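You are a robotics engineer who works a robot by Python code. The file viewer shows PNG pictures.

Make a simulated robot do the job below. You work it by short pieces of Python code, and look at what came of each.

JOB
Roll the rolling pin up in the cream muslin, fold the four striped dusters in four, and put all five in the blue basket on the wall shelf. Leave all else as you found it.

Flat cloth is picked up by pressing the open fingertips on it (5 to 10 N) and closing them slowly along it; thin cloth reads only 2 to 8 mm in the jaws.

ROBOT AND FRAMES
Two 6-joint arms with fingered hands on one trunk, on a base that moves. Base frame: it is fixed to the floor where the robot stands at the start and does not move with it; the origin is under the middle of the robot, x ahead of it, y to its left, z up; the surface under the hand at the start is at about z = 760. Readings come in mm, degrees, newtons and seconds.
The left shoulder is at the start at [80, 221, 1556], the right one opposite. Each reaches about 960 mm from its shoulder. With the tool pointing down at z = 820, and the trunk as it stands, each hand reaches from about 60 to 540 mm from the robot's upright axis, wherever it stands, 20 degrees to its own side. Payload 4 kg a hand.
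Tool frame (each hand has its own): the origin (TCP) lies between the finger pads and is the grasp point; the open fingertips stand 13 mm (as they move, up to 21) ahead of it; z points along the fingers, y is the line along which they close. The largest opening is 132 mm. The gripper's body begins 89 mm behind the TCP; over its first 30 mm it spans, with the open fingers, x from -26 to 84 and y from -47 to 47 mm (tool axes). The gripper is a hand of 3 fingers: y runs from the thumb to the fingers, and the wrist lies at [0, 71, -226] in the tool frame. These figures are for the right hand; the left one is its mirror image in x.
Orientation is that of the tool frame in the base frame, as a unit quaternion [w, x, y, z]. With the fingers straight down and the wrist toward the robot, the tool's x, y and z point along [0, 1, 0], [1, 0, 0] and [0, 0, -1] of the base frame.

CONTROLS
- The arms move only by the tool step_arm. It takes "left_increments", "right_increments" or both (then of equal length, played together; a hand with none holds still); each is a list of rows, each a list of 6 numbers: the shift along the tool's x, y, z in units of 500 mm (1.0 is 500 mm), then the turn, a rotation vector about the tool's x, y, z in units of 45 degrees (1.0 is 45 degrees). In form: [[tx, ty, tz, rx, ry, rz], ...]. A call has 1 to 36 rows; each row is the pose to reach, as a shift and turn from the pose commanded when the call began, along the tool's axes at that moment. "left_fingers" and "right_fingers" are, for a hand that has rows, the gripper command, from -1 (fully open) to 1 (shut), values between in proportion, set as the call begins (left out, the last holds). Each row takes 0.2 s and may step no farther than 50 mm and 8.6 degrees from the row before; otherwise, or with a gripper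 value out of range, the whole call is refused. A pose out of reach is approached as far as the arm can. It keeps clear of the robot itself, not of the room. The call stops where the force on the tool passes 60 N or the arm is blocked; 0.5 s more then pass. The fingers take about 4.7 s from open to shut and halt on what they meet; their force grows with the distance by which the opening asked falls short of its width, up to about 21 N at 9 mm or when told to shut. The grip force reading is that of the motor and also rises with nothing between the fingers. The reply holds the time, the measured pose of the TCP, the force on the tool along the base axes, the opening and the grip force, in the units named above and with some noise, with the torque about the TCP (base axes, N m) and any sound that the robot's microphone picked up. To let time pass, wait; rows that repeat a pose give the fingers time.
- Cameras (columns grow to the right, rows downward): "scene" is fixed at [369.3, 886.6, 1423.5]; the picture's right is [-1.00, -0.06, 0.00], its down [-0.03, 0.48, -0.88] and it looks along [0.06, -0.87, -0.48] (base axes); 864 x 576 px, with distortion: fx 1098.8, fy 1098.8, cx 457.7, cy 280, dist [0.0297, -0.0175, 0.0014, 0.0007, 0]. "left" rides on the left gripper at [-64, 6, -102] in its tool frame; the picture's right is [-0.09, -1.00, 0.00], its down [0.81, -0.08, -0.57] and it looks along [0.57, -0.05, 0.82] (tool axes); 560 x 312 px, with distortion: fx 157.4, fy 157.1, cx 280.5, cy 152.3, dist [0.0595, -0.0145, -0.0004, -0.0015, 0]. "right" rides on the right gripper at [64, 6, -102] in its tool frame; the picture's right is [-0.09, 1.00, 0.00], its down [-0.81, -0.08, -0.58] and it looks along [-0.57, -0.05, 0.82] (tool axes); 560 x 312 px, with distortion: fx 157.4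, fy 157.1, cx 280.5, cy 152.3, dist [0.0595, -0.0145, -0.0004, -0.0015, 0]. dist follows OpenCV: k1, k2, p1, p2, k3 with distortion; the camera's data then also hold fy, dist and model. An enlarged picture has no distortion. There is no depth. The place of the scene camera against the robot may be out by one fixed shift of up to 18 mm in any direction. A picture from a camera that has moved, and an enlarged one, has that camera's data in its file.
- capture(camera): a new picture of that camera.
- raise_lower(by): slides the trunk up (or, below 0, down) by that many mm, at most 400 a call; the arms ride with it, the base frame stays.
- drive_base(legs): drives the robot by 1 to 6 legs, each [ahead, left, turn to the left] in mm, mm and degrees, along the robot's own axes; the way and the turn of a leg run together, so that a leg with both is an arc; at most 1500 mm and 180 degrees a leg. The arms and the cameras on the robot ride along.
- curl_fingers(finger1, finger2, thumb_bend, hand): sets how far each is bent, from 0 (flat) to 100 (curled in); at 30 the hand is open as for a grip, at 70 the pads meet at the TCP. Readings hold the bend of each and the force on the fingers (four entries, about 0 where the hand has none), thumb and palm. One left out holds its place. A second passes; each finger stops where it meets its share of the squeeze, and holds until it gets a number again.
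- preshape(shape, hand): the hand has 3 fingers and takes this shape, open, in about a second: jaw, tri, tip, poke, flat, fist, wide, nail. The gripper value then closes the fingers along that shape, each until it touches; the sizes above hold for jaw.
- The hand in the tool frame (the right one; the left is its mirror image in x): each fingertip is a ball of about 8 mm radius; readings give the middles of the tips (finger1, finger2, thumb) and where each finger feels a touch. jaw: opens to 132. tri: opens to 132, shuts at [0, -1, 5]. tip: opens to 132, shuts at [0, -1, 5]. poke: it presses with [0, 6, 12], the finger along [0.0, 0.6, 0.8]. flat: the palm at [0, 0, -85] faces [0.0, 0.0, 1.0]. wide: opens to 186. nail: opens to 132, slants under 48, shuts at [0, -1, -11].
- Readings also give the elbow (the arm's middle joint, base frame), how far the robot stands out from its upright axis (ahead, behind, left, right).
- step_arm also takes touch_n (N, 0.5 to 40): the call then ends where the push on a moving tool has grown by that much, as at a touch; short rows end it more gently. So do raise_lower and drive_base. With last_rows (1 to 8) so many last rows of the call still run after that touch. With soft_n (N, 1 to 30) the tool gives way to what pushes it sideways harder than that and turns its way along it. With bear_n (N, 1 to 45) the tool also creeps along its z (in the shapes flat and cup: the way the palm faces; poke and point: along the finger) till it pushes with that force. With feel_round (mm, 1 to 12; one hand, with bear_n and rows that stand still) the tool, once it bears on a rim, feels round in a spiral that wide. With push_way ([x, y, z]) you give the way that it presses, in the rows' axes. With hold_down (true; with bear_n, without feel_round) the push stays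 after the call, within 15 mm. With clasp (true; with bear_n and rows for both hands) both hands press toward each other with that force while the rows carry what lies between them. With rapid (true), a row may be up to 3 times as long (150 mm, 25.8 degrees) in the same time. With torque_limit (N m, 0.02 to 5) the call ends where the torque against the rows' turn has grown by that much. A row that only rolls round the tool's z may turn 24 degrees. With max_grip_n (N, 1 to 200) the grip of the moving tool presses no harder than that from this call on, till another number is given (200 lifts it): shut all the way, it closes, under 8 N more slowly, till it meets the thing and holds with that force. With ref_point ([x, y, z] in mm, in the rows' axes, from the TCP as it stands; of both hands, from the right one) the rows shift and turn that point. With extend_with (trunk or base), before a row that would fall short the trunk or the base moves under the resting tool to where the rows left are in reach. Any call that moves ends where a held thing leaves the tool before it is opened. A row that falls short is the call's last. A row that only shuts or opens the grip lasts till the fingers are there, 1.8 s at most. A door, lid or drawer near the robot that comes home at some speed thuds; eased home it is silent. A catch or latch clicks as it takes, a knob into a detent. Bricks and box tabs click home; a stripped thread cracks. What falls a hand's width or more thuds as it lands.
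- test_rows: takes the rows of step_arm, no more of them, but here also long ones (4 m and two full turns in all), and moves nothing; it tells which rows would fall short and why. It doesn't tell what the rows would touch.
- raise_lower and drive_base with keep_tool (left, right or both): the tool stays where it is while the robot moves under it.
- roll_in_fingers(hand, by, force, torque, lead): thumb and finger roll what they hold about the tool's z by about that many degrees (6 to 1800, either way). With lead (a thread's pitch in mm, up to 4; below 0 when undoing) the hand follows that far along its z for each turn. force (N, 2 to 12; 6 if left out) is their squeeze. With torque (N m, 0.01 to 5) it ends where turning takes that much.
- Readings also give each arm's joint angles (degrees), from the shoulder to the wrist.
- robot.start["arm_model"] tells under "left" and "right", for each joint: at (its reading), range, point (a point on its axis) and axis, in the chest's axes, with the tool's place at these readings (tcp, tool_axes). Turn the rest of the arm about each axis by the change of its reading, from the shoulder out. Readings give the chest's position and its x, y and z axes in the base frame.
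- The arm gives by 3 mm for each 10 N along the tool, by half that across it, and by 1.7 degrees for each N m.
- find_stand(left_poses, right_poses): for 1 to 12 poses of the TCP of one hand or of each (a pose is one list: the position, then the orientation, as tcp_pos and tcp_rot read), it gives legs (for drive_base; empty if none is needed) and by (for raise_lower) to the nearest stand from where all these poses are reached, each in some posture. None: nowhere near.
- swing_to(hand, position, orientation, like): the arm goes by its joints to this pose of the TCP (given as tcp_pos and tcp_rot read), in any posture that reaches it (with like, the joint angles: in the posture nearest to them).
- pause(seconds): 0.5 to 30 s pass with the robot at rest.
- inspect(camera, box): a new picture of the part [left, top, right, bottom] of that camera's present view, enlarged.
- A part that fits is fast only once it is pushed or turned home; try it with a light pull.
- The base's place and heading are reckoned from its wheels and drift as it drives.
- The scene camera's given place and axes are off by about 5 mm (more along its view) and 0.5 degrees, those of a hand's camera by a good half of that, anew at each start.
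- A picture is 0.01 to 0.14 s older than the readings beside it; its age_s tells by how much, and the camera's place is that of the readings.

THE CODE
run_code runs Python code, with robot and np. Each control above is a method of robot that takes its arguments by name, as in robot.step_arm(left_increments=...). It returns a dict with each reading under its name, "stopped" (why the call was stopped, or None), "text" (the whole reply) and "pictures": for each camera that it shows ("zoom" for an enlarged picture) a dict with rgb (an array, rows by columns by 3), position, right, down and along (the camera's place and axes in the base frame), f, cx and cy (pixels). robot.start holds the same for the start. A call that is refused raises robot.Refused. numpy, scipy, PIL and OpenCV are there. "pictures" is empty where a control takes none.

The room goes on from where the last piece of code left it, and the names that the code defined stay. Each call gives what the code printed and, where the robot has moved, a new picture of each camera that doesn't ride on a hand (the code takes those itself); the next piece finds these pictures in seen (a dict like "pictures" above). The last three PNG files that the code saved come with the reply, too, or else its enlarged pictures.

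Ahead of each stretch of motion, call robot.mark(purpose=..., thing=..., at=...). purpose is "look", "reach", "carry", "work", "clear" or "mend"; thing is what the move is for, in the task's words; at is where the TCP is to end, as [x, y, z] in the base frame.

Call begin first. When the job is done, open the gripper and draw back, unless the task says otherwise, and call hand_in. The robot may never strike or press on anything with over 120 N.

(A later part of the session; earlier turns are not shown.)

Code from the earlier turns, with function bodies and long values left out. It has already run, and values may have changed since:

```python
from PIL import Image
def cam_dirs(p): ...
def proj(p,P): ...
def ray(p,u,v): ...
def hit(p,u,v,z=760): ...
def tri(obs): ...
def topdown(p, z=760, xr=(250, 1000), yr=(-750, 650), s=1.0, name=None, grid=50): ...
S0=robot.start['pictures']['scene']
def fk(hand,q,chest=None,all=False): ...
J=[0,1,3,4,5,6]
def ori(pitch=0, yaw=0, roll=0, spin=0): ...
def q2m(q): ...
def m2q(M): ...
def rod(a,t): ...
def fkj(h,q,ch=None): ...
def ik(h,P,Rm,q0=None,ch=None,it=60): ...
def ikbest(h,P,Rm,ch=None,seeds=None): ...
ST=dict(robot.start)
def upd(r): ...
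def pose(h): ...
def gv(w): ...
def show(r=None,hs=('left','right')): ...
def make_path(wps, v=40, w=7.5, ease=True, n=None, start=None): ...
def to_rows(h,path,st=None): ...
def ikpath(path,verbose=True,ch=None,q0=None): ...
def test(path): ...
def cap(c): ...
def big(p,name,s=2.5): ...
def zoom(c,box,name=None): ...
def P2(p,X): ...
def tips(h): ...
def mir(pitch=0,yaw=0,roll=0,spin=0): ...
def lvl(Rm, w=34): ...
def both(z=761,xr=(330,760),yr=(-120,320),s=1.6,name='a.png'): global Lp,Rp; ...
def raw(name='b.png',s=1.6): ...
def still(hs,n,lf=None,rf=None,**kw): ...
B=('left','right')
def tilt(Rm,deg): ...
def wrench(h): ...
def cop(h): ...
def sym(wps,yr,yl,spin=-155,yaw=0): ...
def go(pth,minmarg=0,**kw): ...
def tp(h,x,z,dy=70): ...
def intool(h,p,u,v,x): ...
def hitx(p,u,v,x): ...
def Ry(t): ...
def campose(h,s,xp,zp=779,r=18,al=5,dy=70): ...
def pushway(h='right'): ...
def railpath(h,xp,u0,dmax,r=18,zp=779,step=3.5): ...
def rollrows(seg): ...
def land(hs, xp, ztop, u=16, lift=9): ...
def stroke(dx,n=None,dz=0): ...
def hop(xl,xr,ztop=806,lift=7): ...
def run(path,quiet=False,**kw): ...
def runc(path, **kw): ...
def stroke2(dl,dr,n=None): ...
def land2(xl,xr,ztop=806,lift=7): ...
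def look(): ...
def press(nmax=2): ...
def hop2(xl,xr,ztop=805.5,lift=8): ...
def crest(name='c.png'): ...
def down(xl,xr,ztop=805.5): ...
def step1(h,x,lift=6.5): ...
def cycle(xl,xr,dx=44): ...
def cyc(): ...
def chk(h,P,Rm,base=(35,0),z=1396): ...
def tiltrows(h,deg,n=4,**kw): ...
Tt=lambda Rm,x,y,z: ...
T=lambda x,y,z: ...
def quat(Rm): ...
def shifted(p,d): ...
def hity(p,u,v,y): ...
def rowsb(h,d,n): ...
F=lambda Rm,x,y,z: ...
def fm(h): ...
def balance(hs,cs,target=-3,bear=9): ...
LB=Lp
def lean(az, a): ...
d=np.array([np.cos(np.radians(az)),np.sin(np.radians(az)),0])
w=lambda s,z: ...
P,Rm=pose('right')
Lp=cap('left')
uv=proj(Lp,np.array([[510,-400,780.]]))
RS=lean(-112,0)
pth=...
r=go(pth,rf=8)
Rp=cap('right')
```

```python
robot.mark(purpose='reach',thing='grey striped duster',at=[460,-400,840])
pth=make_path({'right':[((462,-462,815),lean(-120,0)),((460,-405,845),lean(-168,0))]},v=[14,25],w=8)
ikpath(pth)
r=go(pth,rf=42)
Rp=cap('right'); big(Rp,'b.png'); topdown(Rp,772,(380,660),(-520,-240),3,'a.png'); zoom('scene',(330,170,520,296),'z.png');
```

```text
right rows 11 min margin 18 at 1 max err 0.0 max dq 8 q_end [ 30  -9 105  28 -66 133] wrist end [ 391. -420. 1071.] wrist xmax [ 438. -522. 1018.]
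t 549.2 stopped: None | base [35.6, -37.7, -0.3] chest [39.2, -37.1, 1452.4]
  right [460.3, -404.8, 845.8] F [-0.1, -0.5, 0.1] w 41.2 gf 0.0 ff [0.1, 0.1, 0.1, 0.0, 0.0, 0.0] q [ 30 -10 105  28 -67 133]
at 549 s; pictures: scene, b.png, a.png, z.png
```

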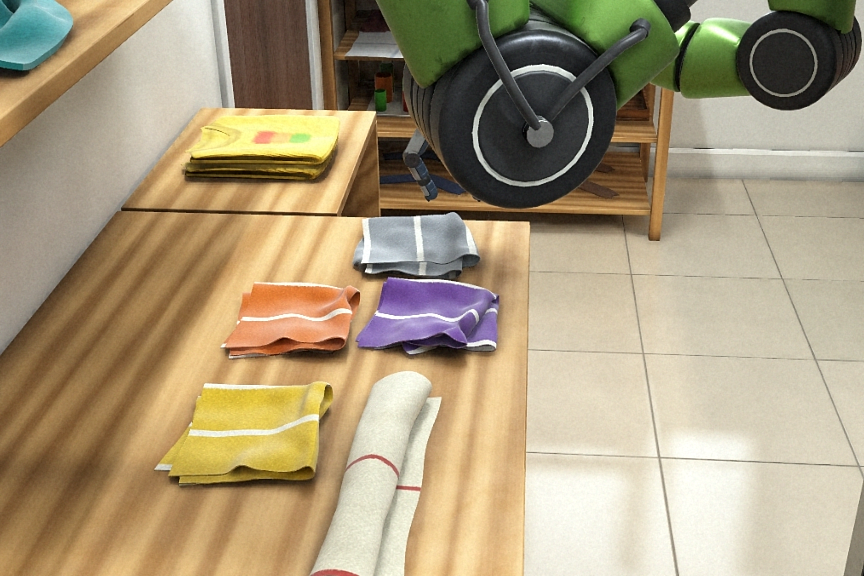

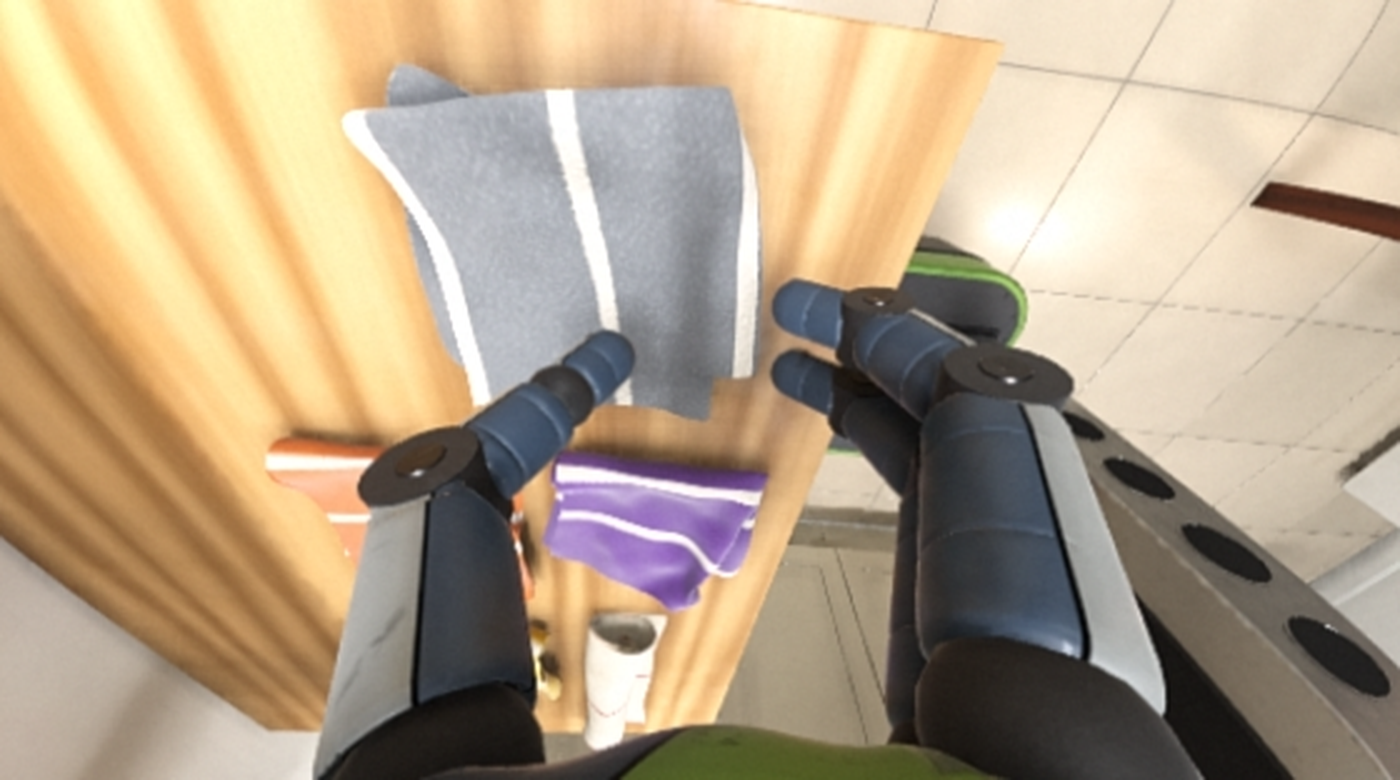

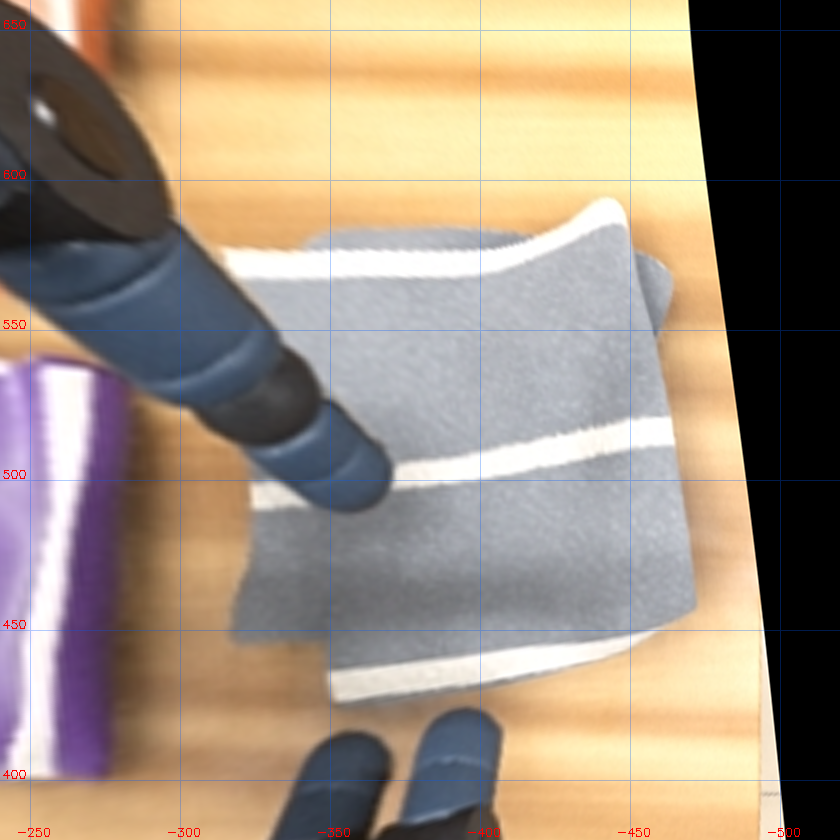

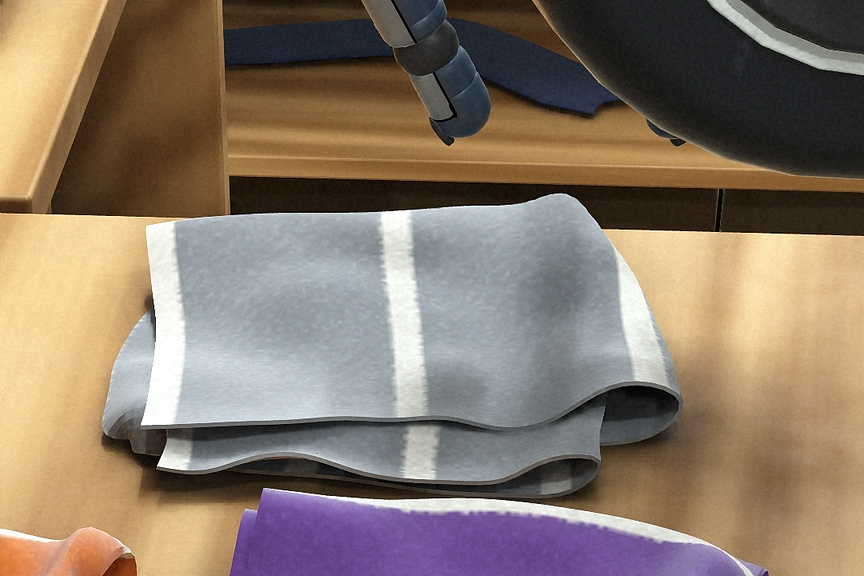

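```python
robot.mark(purpose='reach',thing='grey striped duster',at=[452,-396,775])
RG2=tilt(lean(-168,0),2.0)
r=go(make_path({'right':[((451,-397,808),RG2),((452,-396,779),RG2)]},v=20),quiet=True,rf=45)
print(ST['right_ft_force'])
Z0={h:wrench(h) for h in B}
r=still(['right'],5,bear_n=8)
print(cop('right'),tips('right').round(1))
Rp=cap('right'); big(Rp,'b.png'); zoom('scene',(370,190,520,290),'z.png');
```

```text
[-0.3, -0.1, 0.4]
t 552.3 stopped: None | base [35.6, -37.7, -0.3] chest [38.3, -36.4, 1452.5]
  right [452.6, -396.1, 775.5] F [-1.0, 0.1, 8.2] w 45.3 gf 0.0 ff [0.6, 4.0, 0.0, 0.0, 0.0, 0.1] q [ 30 -11  94  34 -55 124]
{'f': array([-0.3,  0.4, -7.8]), 'm': array([-0.079,  0.034, -0.011]), 'y': np.float64(9.5), 'x': np.float64(4.9)} [[ 425.4 -414.3  770. ]
 [ 419.6 -391.6  769.1]
 [ 483.1 -389.9  772.5]]
at 552 s; pictures: scene, b.png, z.png
```

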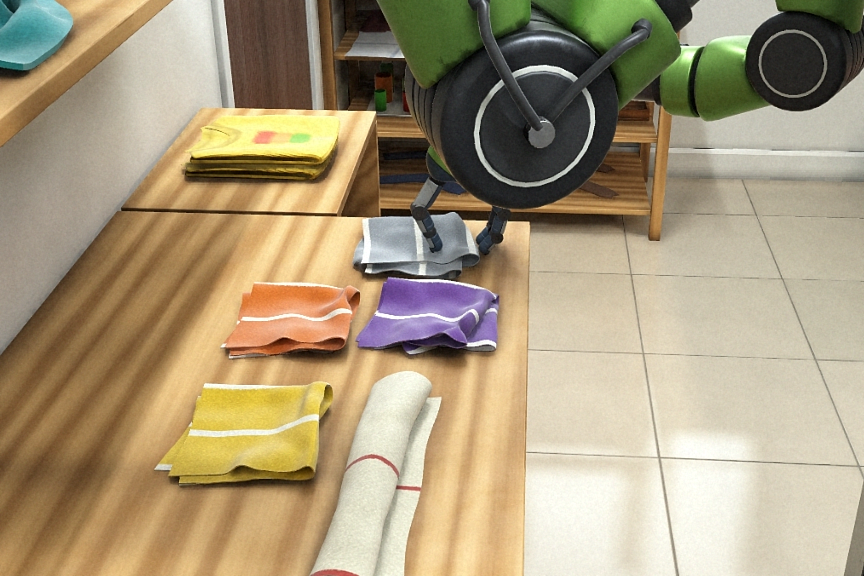

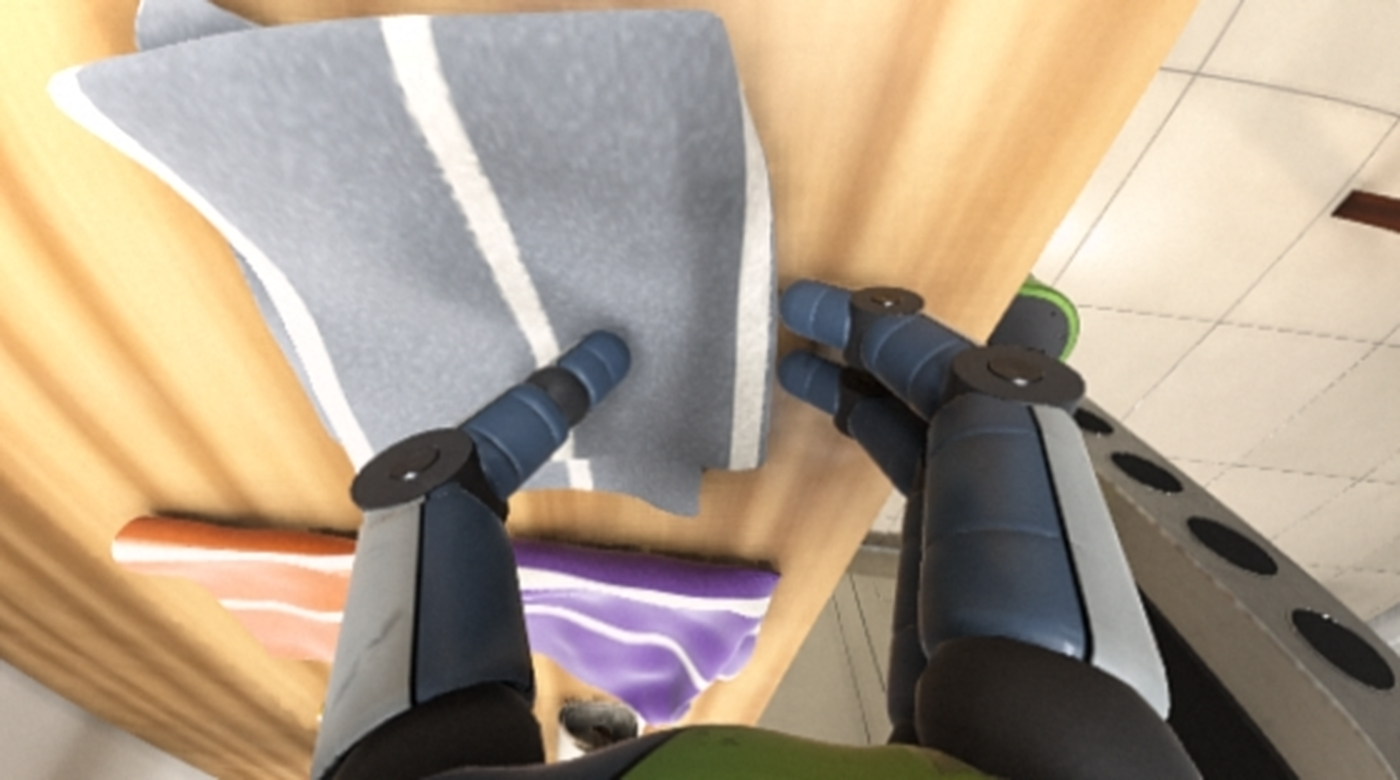

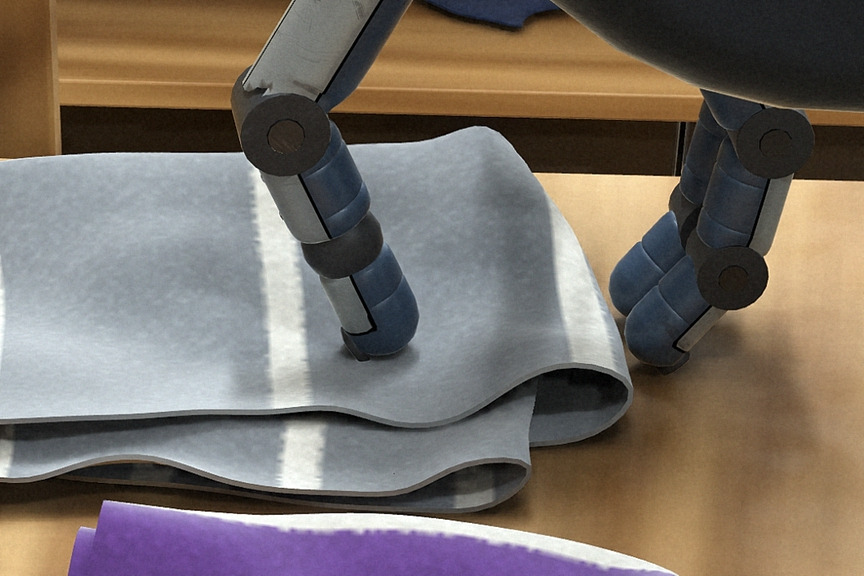

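```python
r=upd(robot.step_arm(right_increments=[[0,0,0,-0.4/45,0,0]]*8,right_fingers=gv(0),bear_n=8,max_grip_n=10)); show(r,['right'])
print(cop('right'),tips('right').round(1))
Rp=cap('right'); big(Rp,'b.png'); zoom('scene',(350,180,520,293),'z.png');
```

```text
t 554.5 stopped: None | base [35.5, -37.7, -0.3] chest [37.9, -36.4, 1452.5]
  right [452.5, -396.5, 775.8] F [-2.4, 0.0, 9.3] w 6.8 gf 0.0 ff [2.8, 0.0, 0.1, 0.0, 0.0, 0.1] q [ 30 -11  94  33 -55 125]
{'f': array([-0.5,  1.7, -9. ]), 'm': array([-0.009,  0.091,  0.027]), 'y': np.float64(-1.6), 'x': np.float64(10.9)} [[ 449.9 -409.   769.3]
 [ 441.4 -386.4  769.2]
 [ 470.8 -392.6  772.1]]
at 555 s; pictures: scene, b.png, z.png
```

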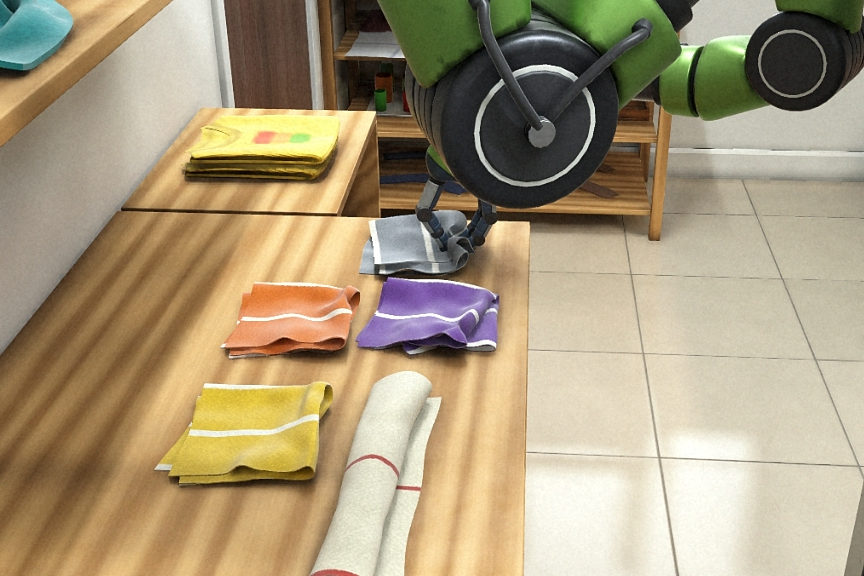

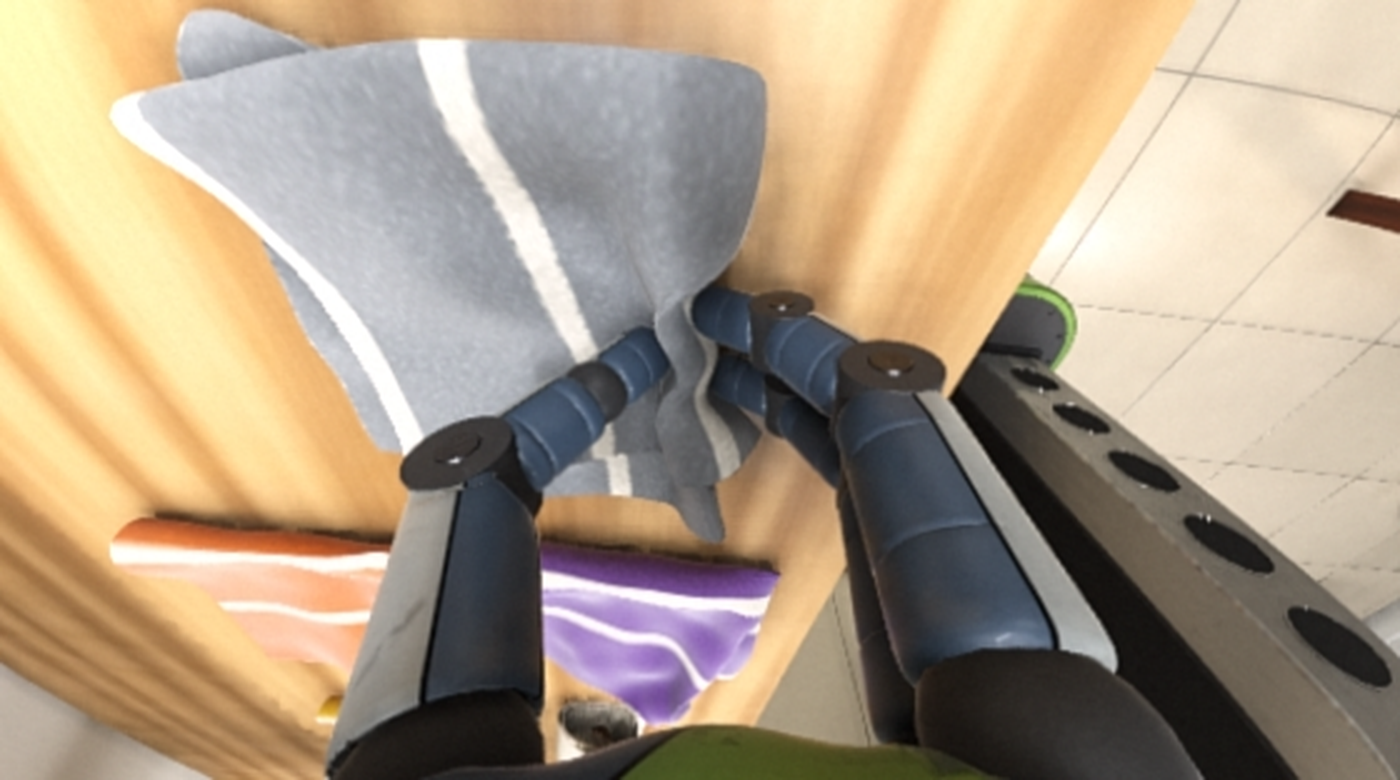

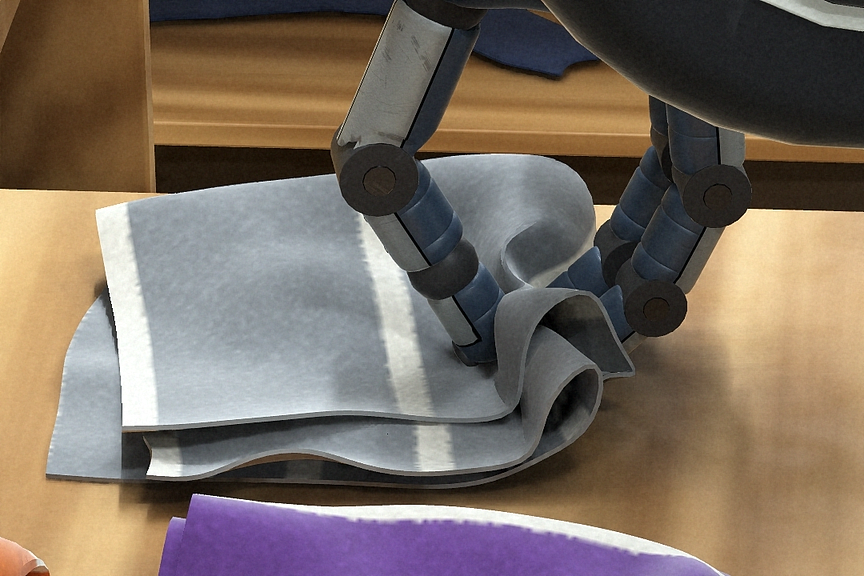

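```python
robot.mark(purpose='carry',thing='grey striped duster',at=[480,-396,900])
P,Rm=pose('right')
pth=make_path({'right':[(P+[0,0,2],Rm),((452,-396,792),lean(-168,8)),((458,-396,835),lean(-168,36)),((480,-396,900),lean(-168,55))]},v=[2,10,18,25],w=7)
ikpath(pth)
r=runc(pth); show(r,['right'])
Rp=cap('right'); big(Rp,'b.png'); zoom('scene',(290,100,530,290),'z.png')
print({k:v for k,v in ST.items() if 'stand' in k})
```

```text
right rows 12 min margin 47 at 9 max err 0.0 max dq 10 q_end [ 51 -19  96 102 -66  73] wrist end [ 260. -443.  971.] wrist xmax [ 376. -412.  999.]
t 557.9 stopped: None | base [35.6, -37.7, -0.3] chest [38.9, -37.0, 1452.4]
  right [479.7, -395.8, 895.9] F [0.6, -1.2, 1.1] w 4.0 gf 10.0 ff [0.1, 0.0, 0.0, 0.1, 0.0, 0.0] q [ 52 -20  96 101 -66  73]
{'stands out': [620.0, 290.0, 400.0, 470.0]}
at 558 s; pictures: scene, b.png, z.png
```

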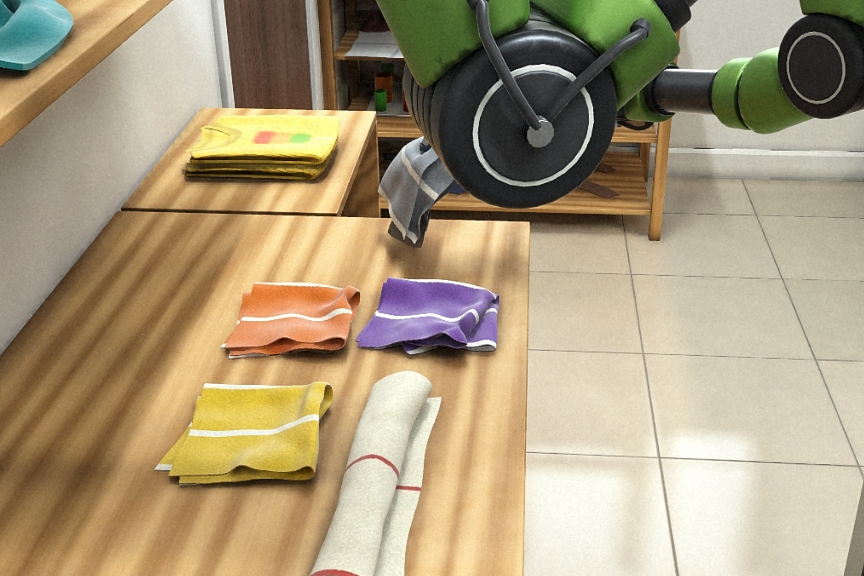

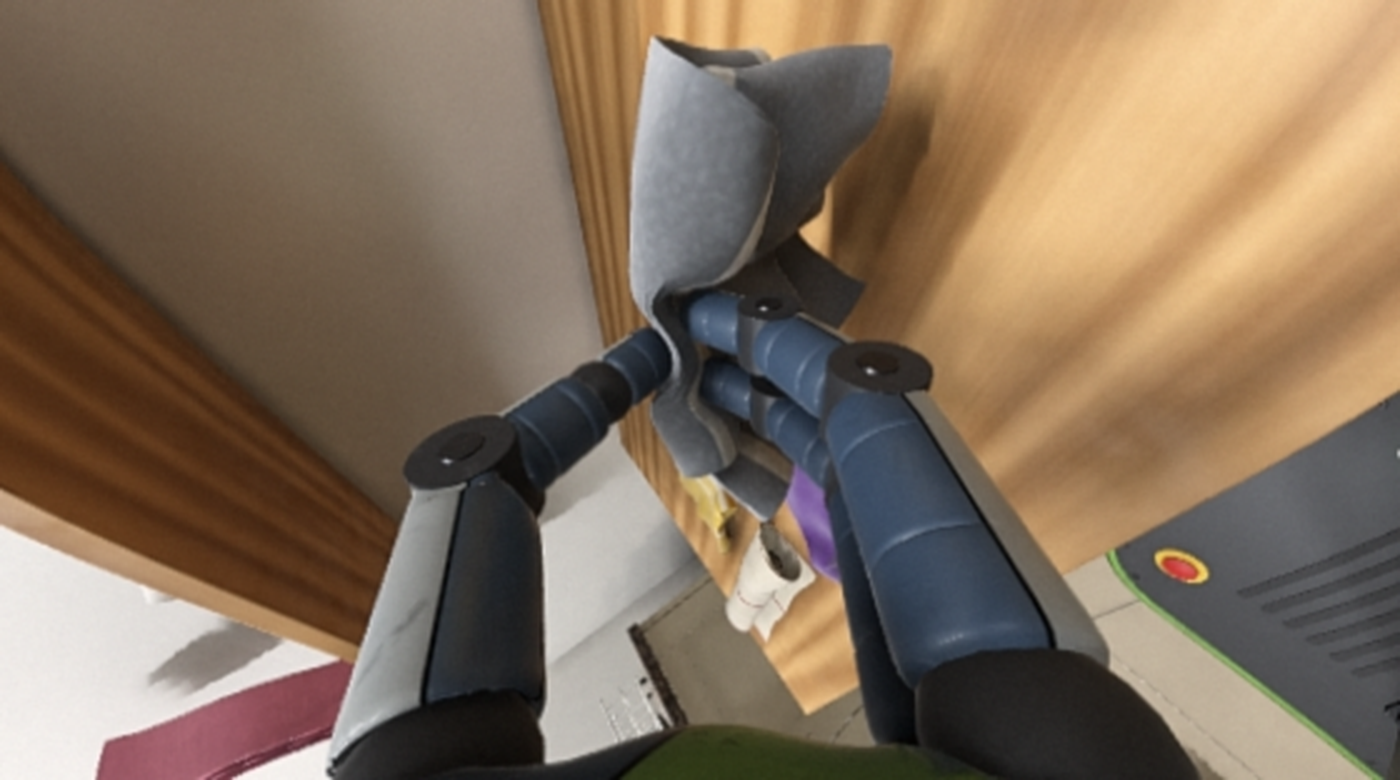

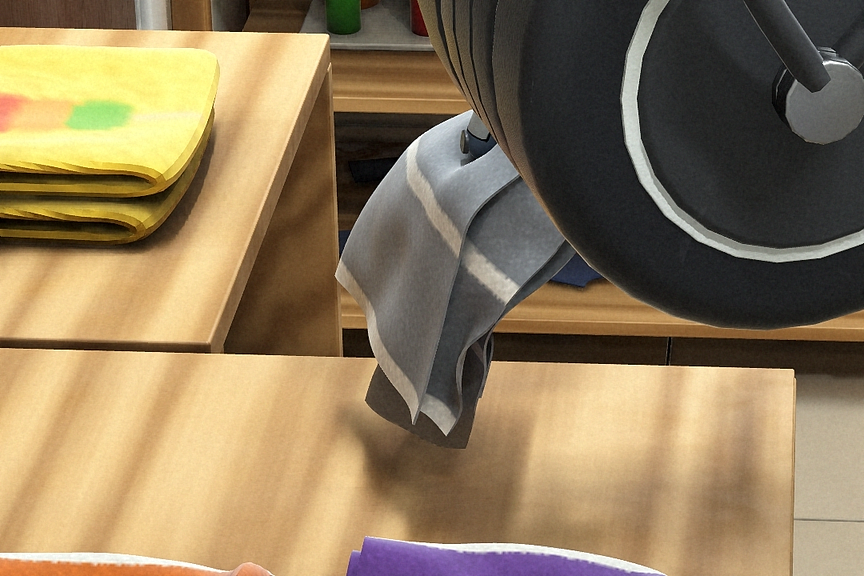

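```python
def camat(P,Rm,ref):
    p=dict(ref); p['position']=np.array(P)+Rm@np.array([64,6,-102.])
    p['right']=Rm@np.array([-0.09,1,0.]); p['down']=Rm@np.array([-0.81,-0.08,-0.58]); p['along']=Rm@np.array([-0.57,-0.05,0.82]); return p
c=camat((554.1,-345.4,934.8),ori(0,-8,0,-90),Rp)
for u,v in [(1105,460),(797,498)]: print('chair foot',np.round(hit(c,u/2.5,v/2.5,0)))
c=camat((460.3,-404.8,845.8),lean(-168,0),Rp)
for u,v in [(1255,197)]: print('chair foot',np.round(hit(c,u/2.5,v/2.5,0)))
for u,v in [(1028,305),(990,265),(920,240)]: print('base',np.round(hit(c,u/2.5,v/2.5,200)))
print('rack foot',np.round(hit(S0,655,240,0)))
W=[((520,-400,1150),lean(-150,55)),((540,-400,1385),lean(-125,55)),((700,-400,1385),lean(-105,50)),((788,-420,1370),lean(-90,45)),((788,-440,1295),lean(-90,42)),((788,-510,1262),lean(-90,35)),((788,-550,1232),lean(-90,22))]
for by in (-250,-330,-400):
  for z in (1500,1588):
    print(by,z); 
    for P,Rm in W: print('   ',P,chk('right',np.array(P,float),Rm,base=(35,by),z=z))
```

```text
chair foot [ -755. -1530.     0.]
chair foot [-739. -441.    0.]
chair foot [-729. -424.    0.]
base [-222. -211.  200.]
base [-106. -279.  200.]
base [  43. -309.  200.]
rack foot [  -17. -1968.     0.]
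-250 1500
    (520, -400, 1150) 13 [ 11 -25 134  76 -43 113]
    (540, -400, 1385) 7 [ 21  18 140  79 -80 158]
    (700, -400, 1385) 25 [ 15  43  93  90 -90 137]
    (788, -420, 1370) 10 [  13   67   45   90 -104  111]
    (788, -440, 1295) 9 [  14   64   40   85 -106  102]
    (788, -510, 1262) 5 [  19   70   25   76 -109   91]
    (788, -550, 1232) 5 [  19   71   25   62 -110   87]
-250 1588
    (520, -400, 1150) 26 [ 11 -26 120  93 -41  91]
    (540, -400, 1385) 11 [ 21   5 135  82 -77 140]
    (700, -400, 1385) 25 [ 15  35  91  90 -90 126]
    (788, -420, 1370) 10 [  13   62   40   88 -104  101]
    (788, -440, 1295) 10 [  14   64   26   82 -104   87]
    (788, -510, 1262) --
    (788, -550, 1232) --
-330 1500
    (520, -400, 1150) 12 [-10 -25 134  56 -24 128]
    (540, -400, 1385) 3 [  7  16 143  65 -75 161]
    (700, -400, 1385) 30 [  7  41  97  84 -84 139]
    (788, -420, 1370) 16 [  7  63  52  88 -98 115]
    (788, -440, 1295) 15 [   8   59   49   85 -100  107]
    (788, -510, 1262) 9 [  12   62   43   78 -105  101]
    (788, -550, 1232) 6 [  13   62   43   65 -108   98]
-330 1588
    (520, -400, 1150) 26 [-10 -26 120  93 -20  88]
    (540, -400, 1385) 8 [  7   2 139  70 -68 143]
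    (700, -400, 1385) 31 [  7  33  94  85 -83 128]
    (788, -420, 1370) 17 [  7  58  48  87 -98 105]
    (788, -440, 1295) 16 [  8  57  39  83 -99  95]
    (788, -510, 1262) 12 [  12   61   30   75 -102   87]
    (788, -550, 1232) 12 [  13   61   31   62 -102   86]
-400 1500
    (520, -400, 1150) 1 [-27 -21 131  10 -16 171]
    (540, -400, 1385) 3 [ -7  16 143  51 -71 164]
    (700, -400, 1385) 31 [ -1  41  98  78 -80 140]
    (788, -420, 1370) 22 [  1  62  54  86 -93 116]
    (788, -440, 1295) 20 [  2  58  52  83 -95 109]
    (788, -510, 1262) 14 [   7   59   49   77 -101  106]
    (788, -550, 1232) 10 [   7   59   49   65 -104  104]
-400 1588
    (520, -400, 1150) 29 [-27 -23 118  83  -3  97]
    (540, -400, 1385) 8 [ -7   2 139  58 -61 147]
    (700, -400, 1385) 37 [ -1  33  95  80 -77 129]
    (788, -420, 1370) 22 [  1  57  50  85 -92 107]
    (788, -440, 1295) 21 [  2  55  43  82 -93  98]
    (788, -510, 1262) 17 [  7  56  39  76 -98  93]
    (788, -550, 1232) 15 [  7  56  40  63 -99  93]
at 558 s; pictures: none, as the robot has not moved
```

```python
Pa=np.array([565,-400,1130.]); Ra=lean(-138,52)
pth=make_path({'right':[((520,-398,1010),lean(-152,54)),(Pa,Ra)]},v=35,w=6)
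q=ikpath(pth)['right']
for by in (-100,-170,-240,-300,-360):
    ch={'p':np.array([40,by,1452.]),'R':np.eye(3)}
    q,e,m=ik('right',Pa,Ra,q,ch); print(by,np.round(q[J]).astype(int),round(e,1),round(m))
robot.mark(purpose='carry',thing='grey striped duster',at=[788,-550,1235])
r=runc(pth); show(r,['right'])
r=upd(robot.drive_base(legs=[[0,-320,0]],keep_tool='right')); show(r)
```

```text
right rows 10 min margin 28 at 9 max err 0.0 max dq 6 q_end [ 45   8 110  90 -87 118] wrist end [ 401. -548. 1213.] wrist xmax [ 401. -548. 1213.]
-100 [ 39   1 118  87 -81 119] 0.1 29
-170 [ 29  -4 124  82 -73 121] 0.0 23
-240 [ 17  -9 128  75 -62 123] 0.0 19
-300 [  6 -10 130  68 -53 127] 0.1 17
-360 [ -7 -10 130  57 -44 133] 0.0 17
t 561.0 stopped: None | base [35.6, -37.7, -0.3] chest [39.8, -37.7, 1452.4]
  right [565.1, -400.4, 1129.7] F [0.6, -0.3, 1.5] w 4.0 gf 10.2 ff [0.0, 0.0, 0.1, 0.0, 0.0, 0.0] q [ 45   7 111  91 -87 118]
t 568.2 stopped: None | base [33.8, -366.4, -0.5] chest [37.4, -365.9, 1452.4]
  left [633.5, -137.7, 1439.7] F [-0.1, -0.7, 2.2] w 24.4 gf 0.0 ff [0.0, 0.0, 0.0, 0.1, 0.0, 0.1] q [  20   42  133   71 -108  103]
  right [565.0, -411.4, 1130.4] F [0.7, -0.7, 1.4] w 4.0 gf 10.0 ff [0.1, 0.1, 0.1, 0.1, 0.0, 0.0] q [ -6 -10 130  58 -44 133]
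at 568 s; pictures: scene
```

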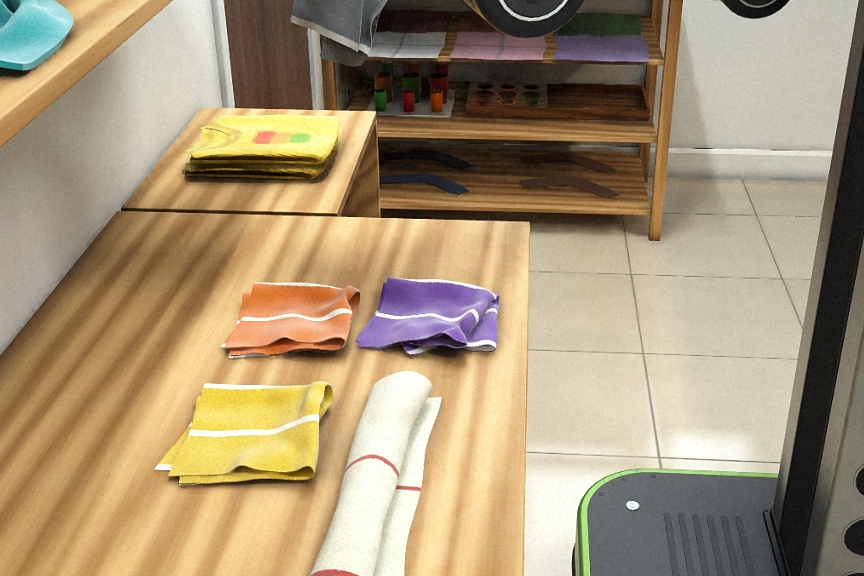

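```python
LB2=cap('left')
r=upd(robot.raise_lower(by=70)); show(r)
LB3=cap('left'); big(LB2,'a.png'); big(LB3,'b.png')
```

```text
t 569.6 stopped: None | base [33.8, -366.3, -0.5] chest [36.9, -365.4, 1522.4]
  left [633.2, -137.4, 1508.6] F [-0.3, -0.9, 1.9] w 24.4 gf 0.0 ff [0.1, 0.0, 0.0, 0.1, 0.0, 0.1] q [  20   42  133   71 -108  103]
  right [564.6, -411.3, 1199.6] F [0.4, -0.6, 1.6] w 4.0 gf 10.1 ff [0.1, 0.0, 0.0, 0.0, 0.1, 0.0] q [ -6 -10 130  58 -44 132]
at 570 s; pictures: scene, a.png, b.png
```

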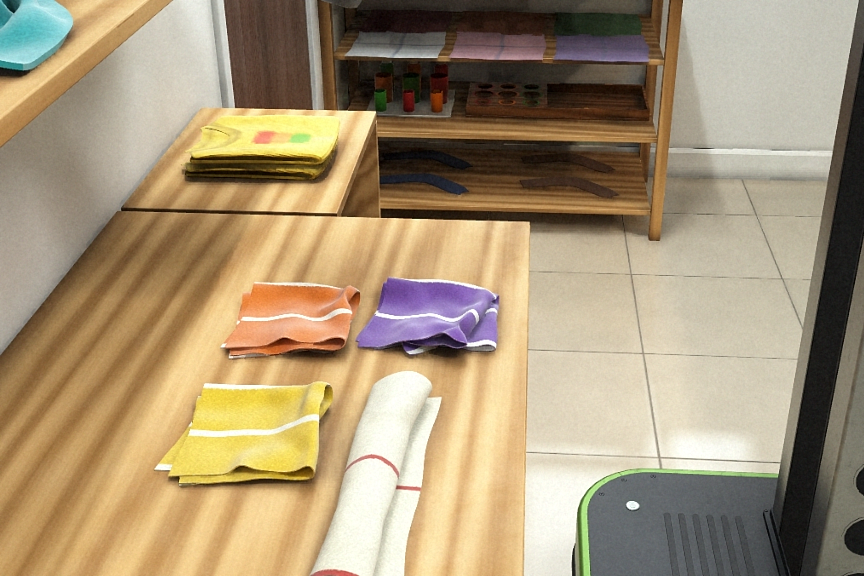

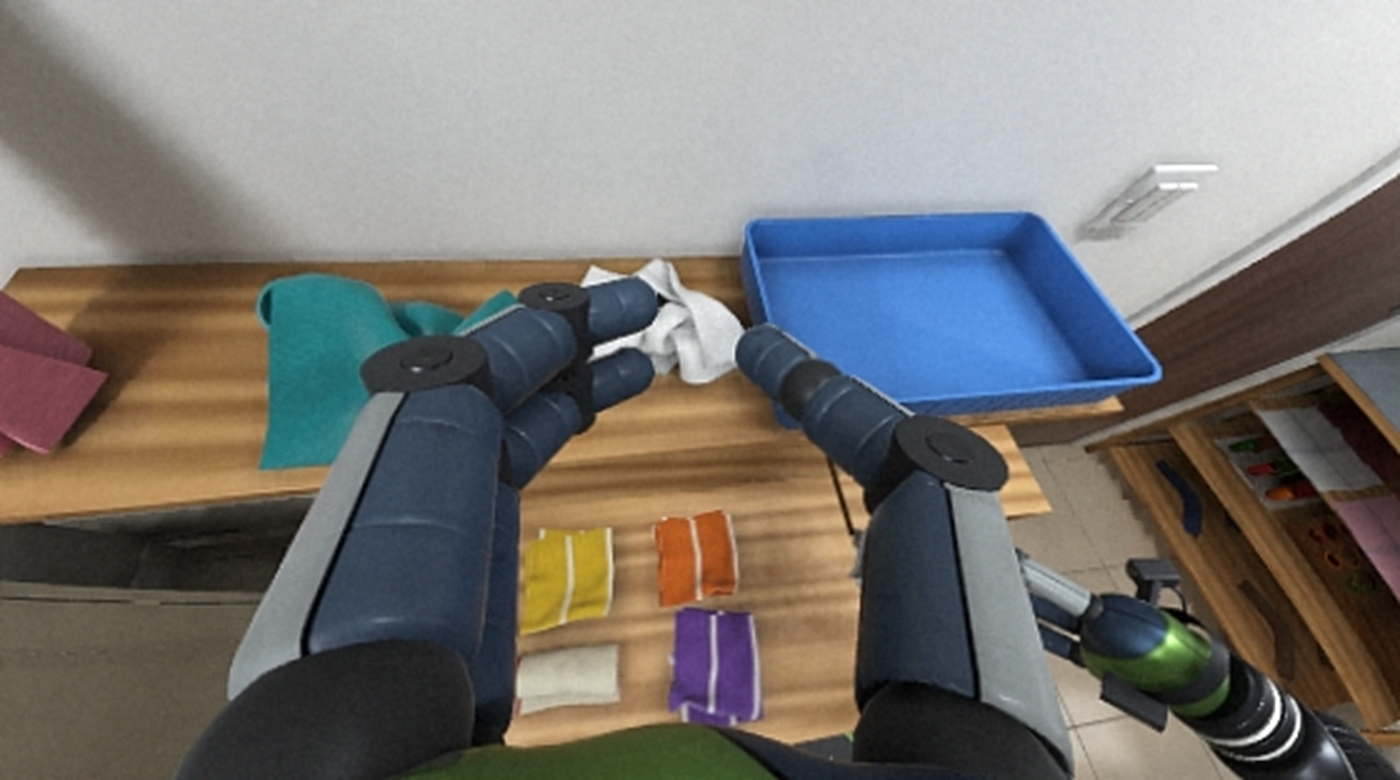

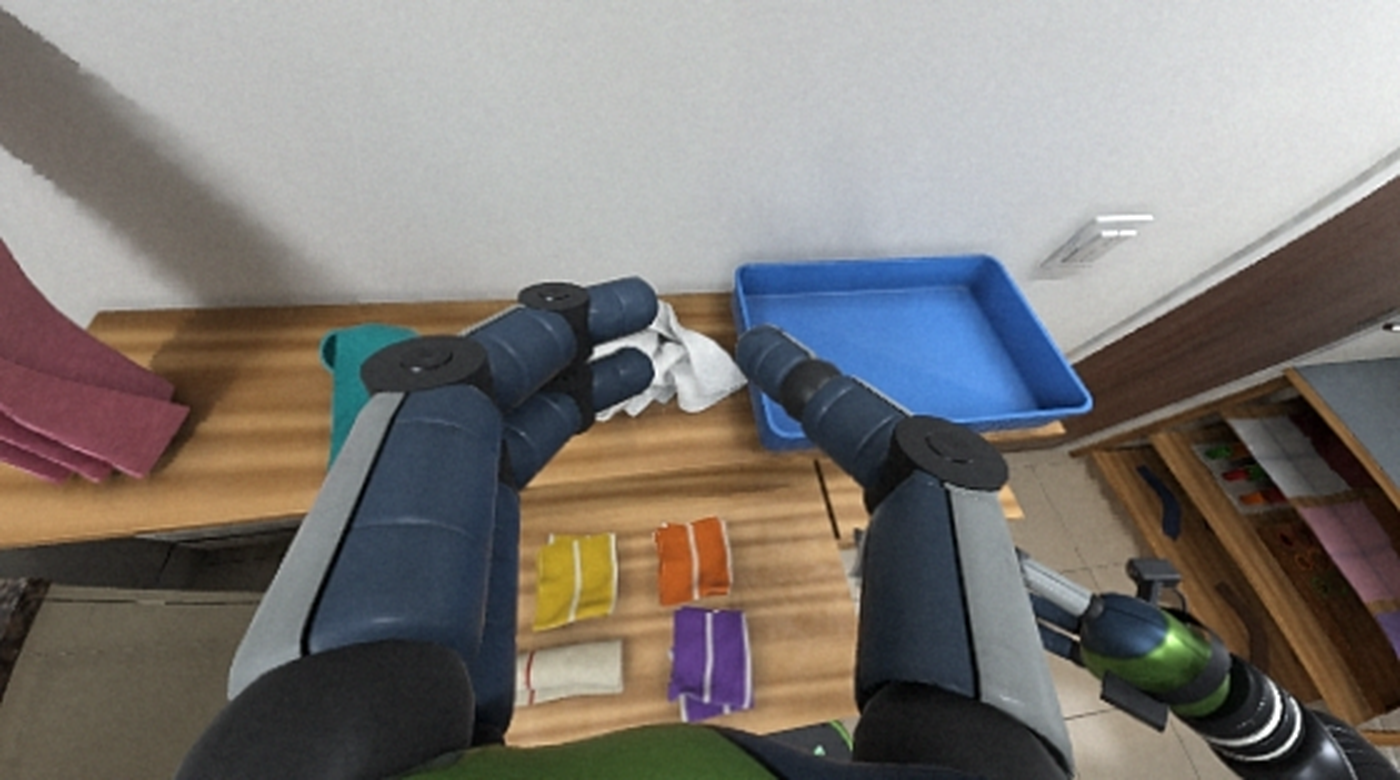

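```python
s=2.5
print('FL',tri([(LB,1019/s,212/s),(LB2,750/s,222/s),(LB3,739/s,267/s)]))
print('FR',tri([(LB,1260/s,205/s),(LB2,1033/s,213/s),(LB3,989/s,256/s)]))
print('floor FR',tri([(LB,1217/s,240/s),(LB2,1003/s,251/s),(LB3,968/s,287/s)]))
print('shelf corner',tri([(LB,1360/s,378/s),(LB2,1117/s,398/s),(LB3,1060/s,422/s)]))
a=topdown(LB2,1237,(660,980),(-680,-200),2); b=topdown(LB3,1237,(660,980),(-680,-200),2)
Image.fromarray(np.vstack([a,b])).save('a.png')
```

```text
FL (array([ 927.34251166, -250.33393177, 1243.43489526]), [0.38948703990434175, 0.4310814747204962, 0.7623140189326492])
FR (array([ 929.85972243, -607.70981813, 1237.52919779]), [0.329620269788655, 1.0820735834185242, 1.0749696612842168])
floor FR (array([ 924.0486436 , -613.03185232, 1182.78165809]), [0.49542759699936845, 0.3697610206893623, 0.5803563947785527])
shelf corner (array([ 700.38745983, -626.242485  , 1182.32141607]), [2.17742582117208, 0.7244830668134502, 1.4667116016034676])
at 570 s; pictures: a.png
```

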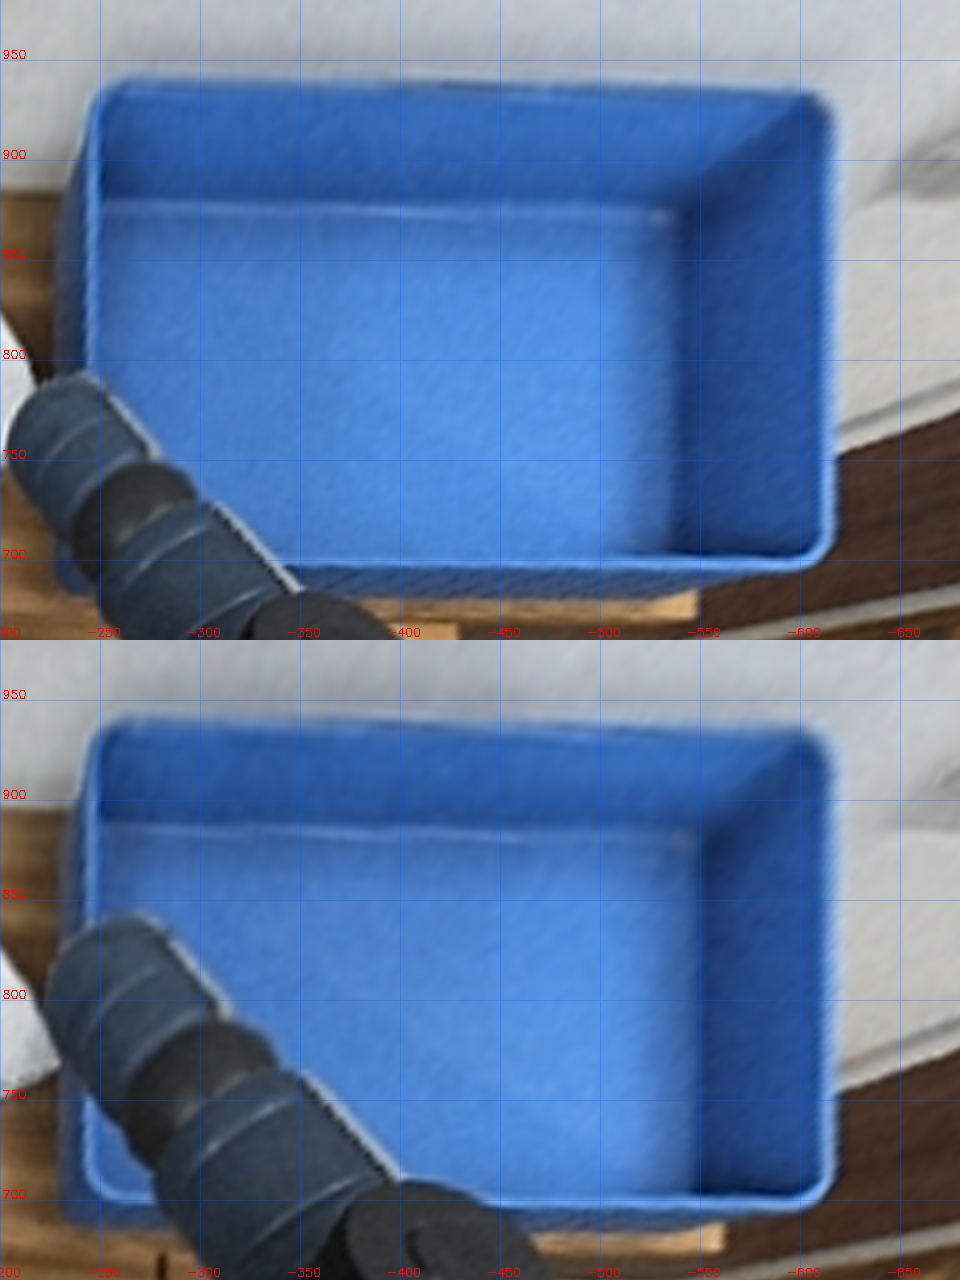

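```python
pth=make_path({'right':[((575,-405,1330),lean(-128,52)),((615,-398,1388),lean(-118,52)),((720,-385,1388),lean(-100,50)),((785,-378,1345),lean(-90,48))]},v=32,w=6)
ikpath(pth)
t=robot.test_rows(right_increments=to_rows('right',pth['right']))['text']; print(t[:200])
assert 'every row is in reach' in t
r=runc(pth); show(r,['right'])
Rp=cap('right'); big(Rp,'b.png'); zoom('left',(270,30,470,190),'z.png');
```

```text
right rows 15 min margin 12 at 4 max err 0.0 max dq 12 q_end [  0  59  51  88 -91 110] wrist end [ 785. -593. 1443.] wrist xmax [ 785. -593. 1443.]
every row is in reach
right fingertips at the last pose, as now bent (base frame): [[797.0, -375.0, 1341.0], [773.0, -377.0, 1340.0], [785.0, -365.0, 1357.0]]
t 574.4 stopped: None | base [33.8, -366.3, -0.5] chest [39.7, -365.3, 1522.3]
  right [784.9, -378.2, 1346.5] F [-0.4, 0.1, 2.2] w 3.6 gf 9.8 ff [0.1, 0.0, 0.0, 0.0, 0.1, 0.0] q [  0  58  55  88 -91 112]
at 574 s; pictures: scene, b.png, z.png
```

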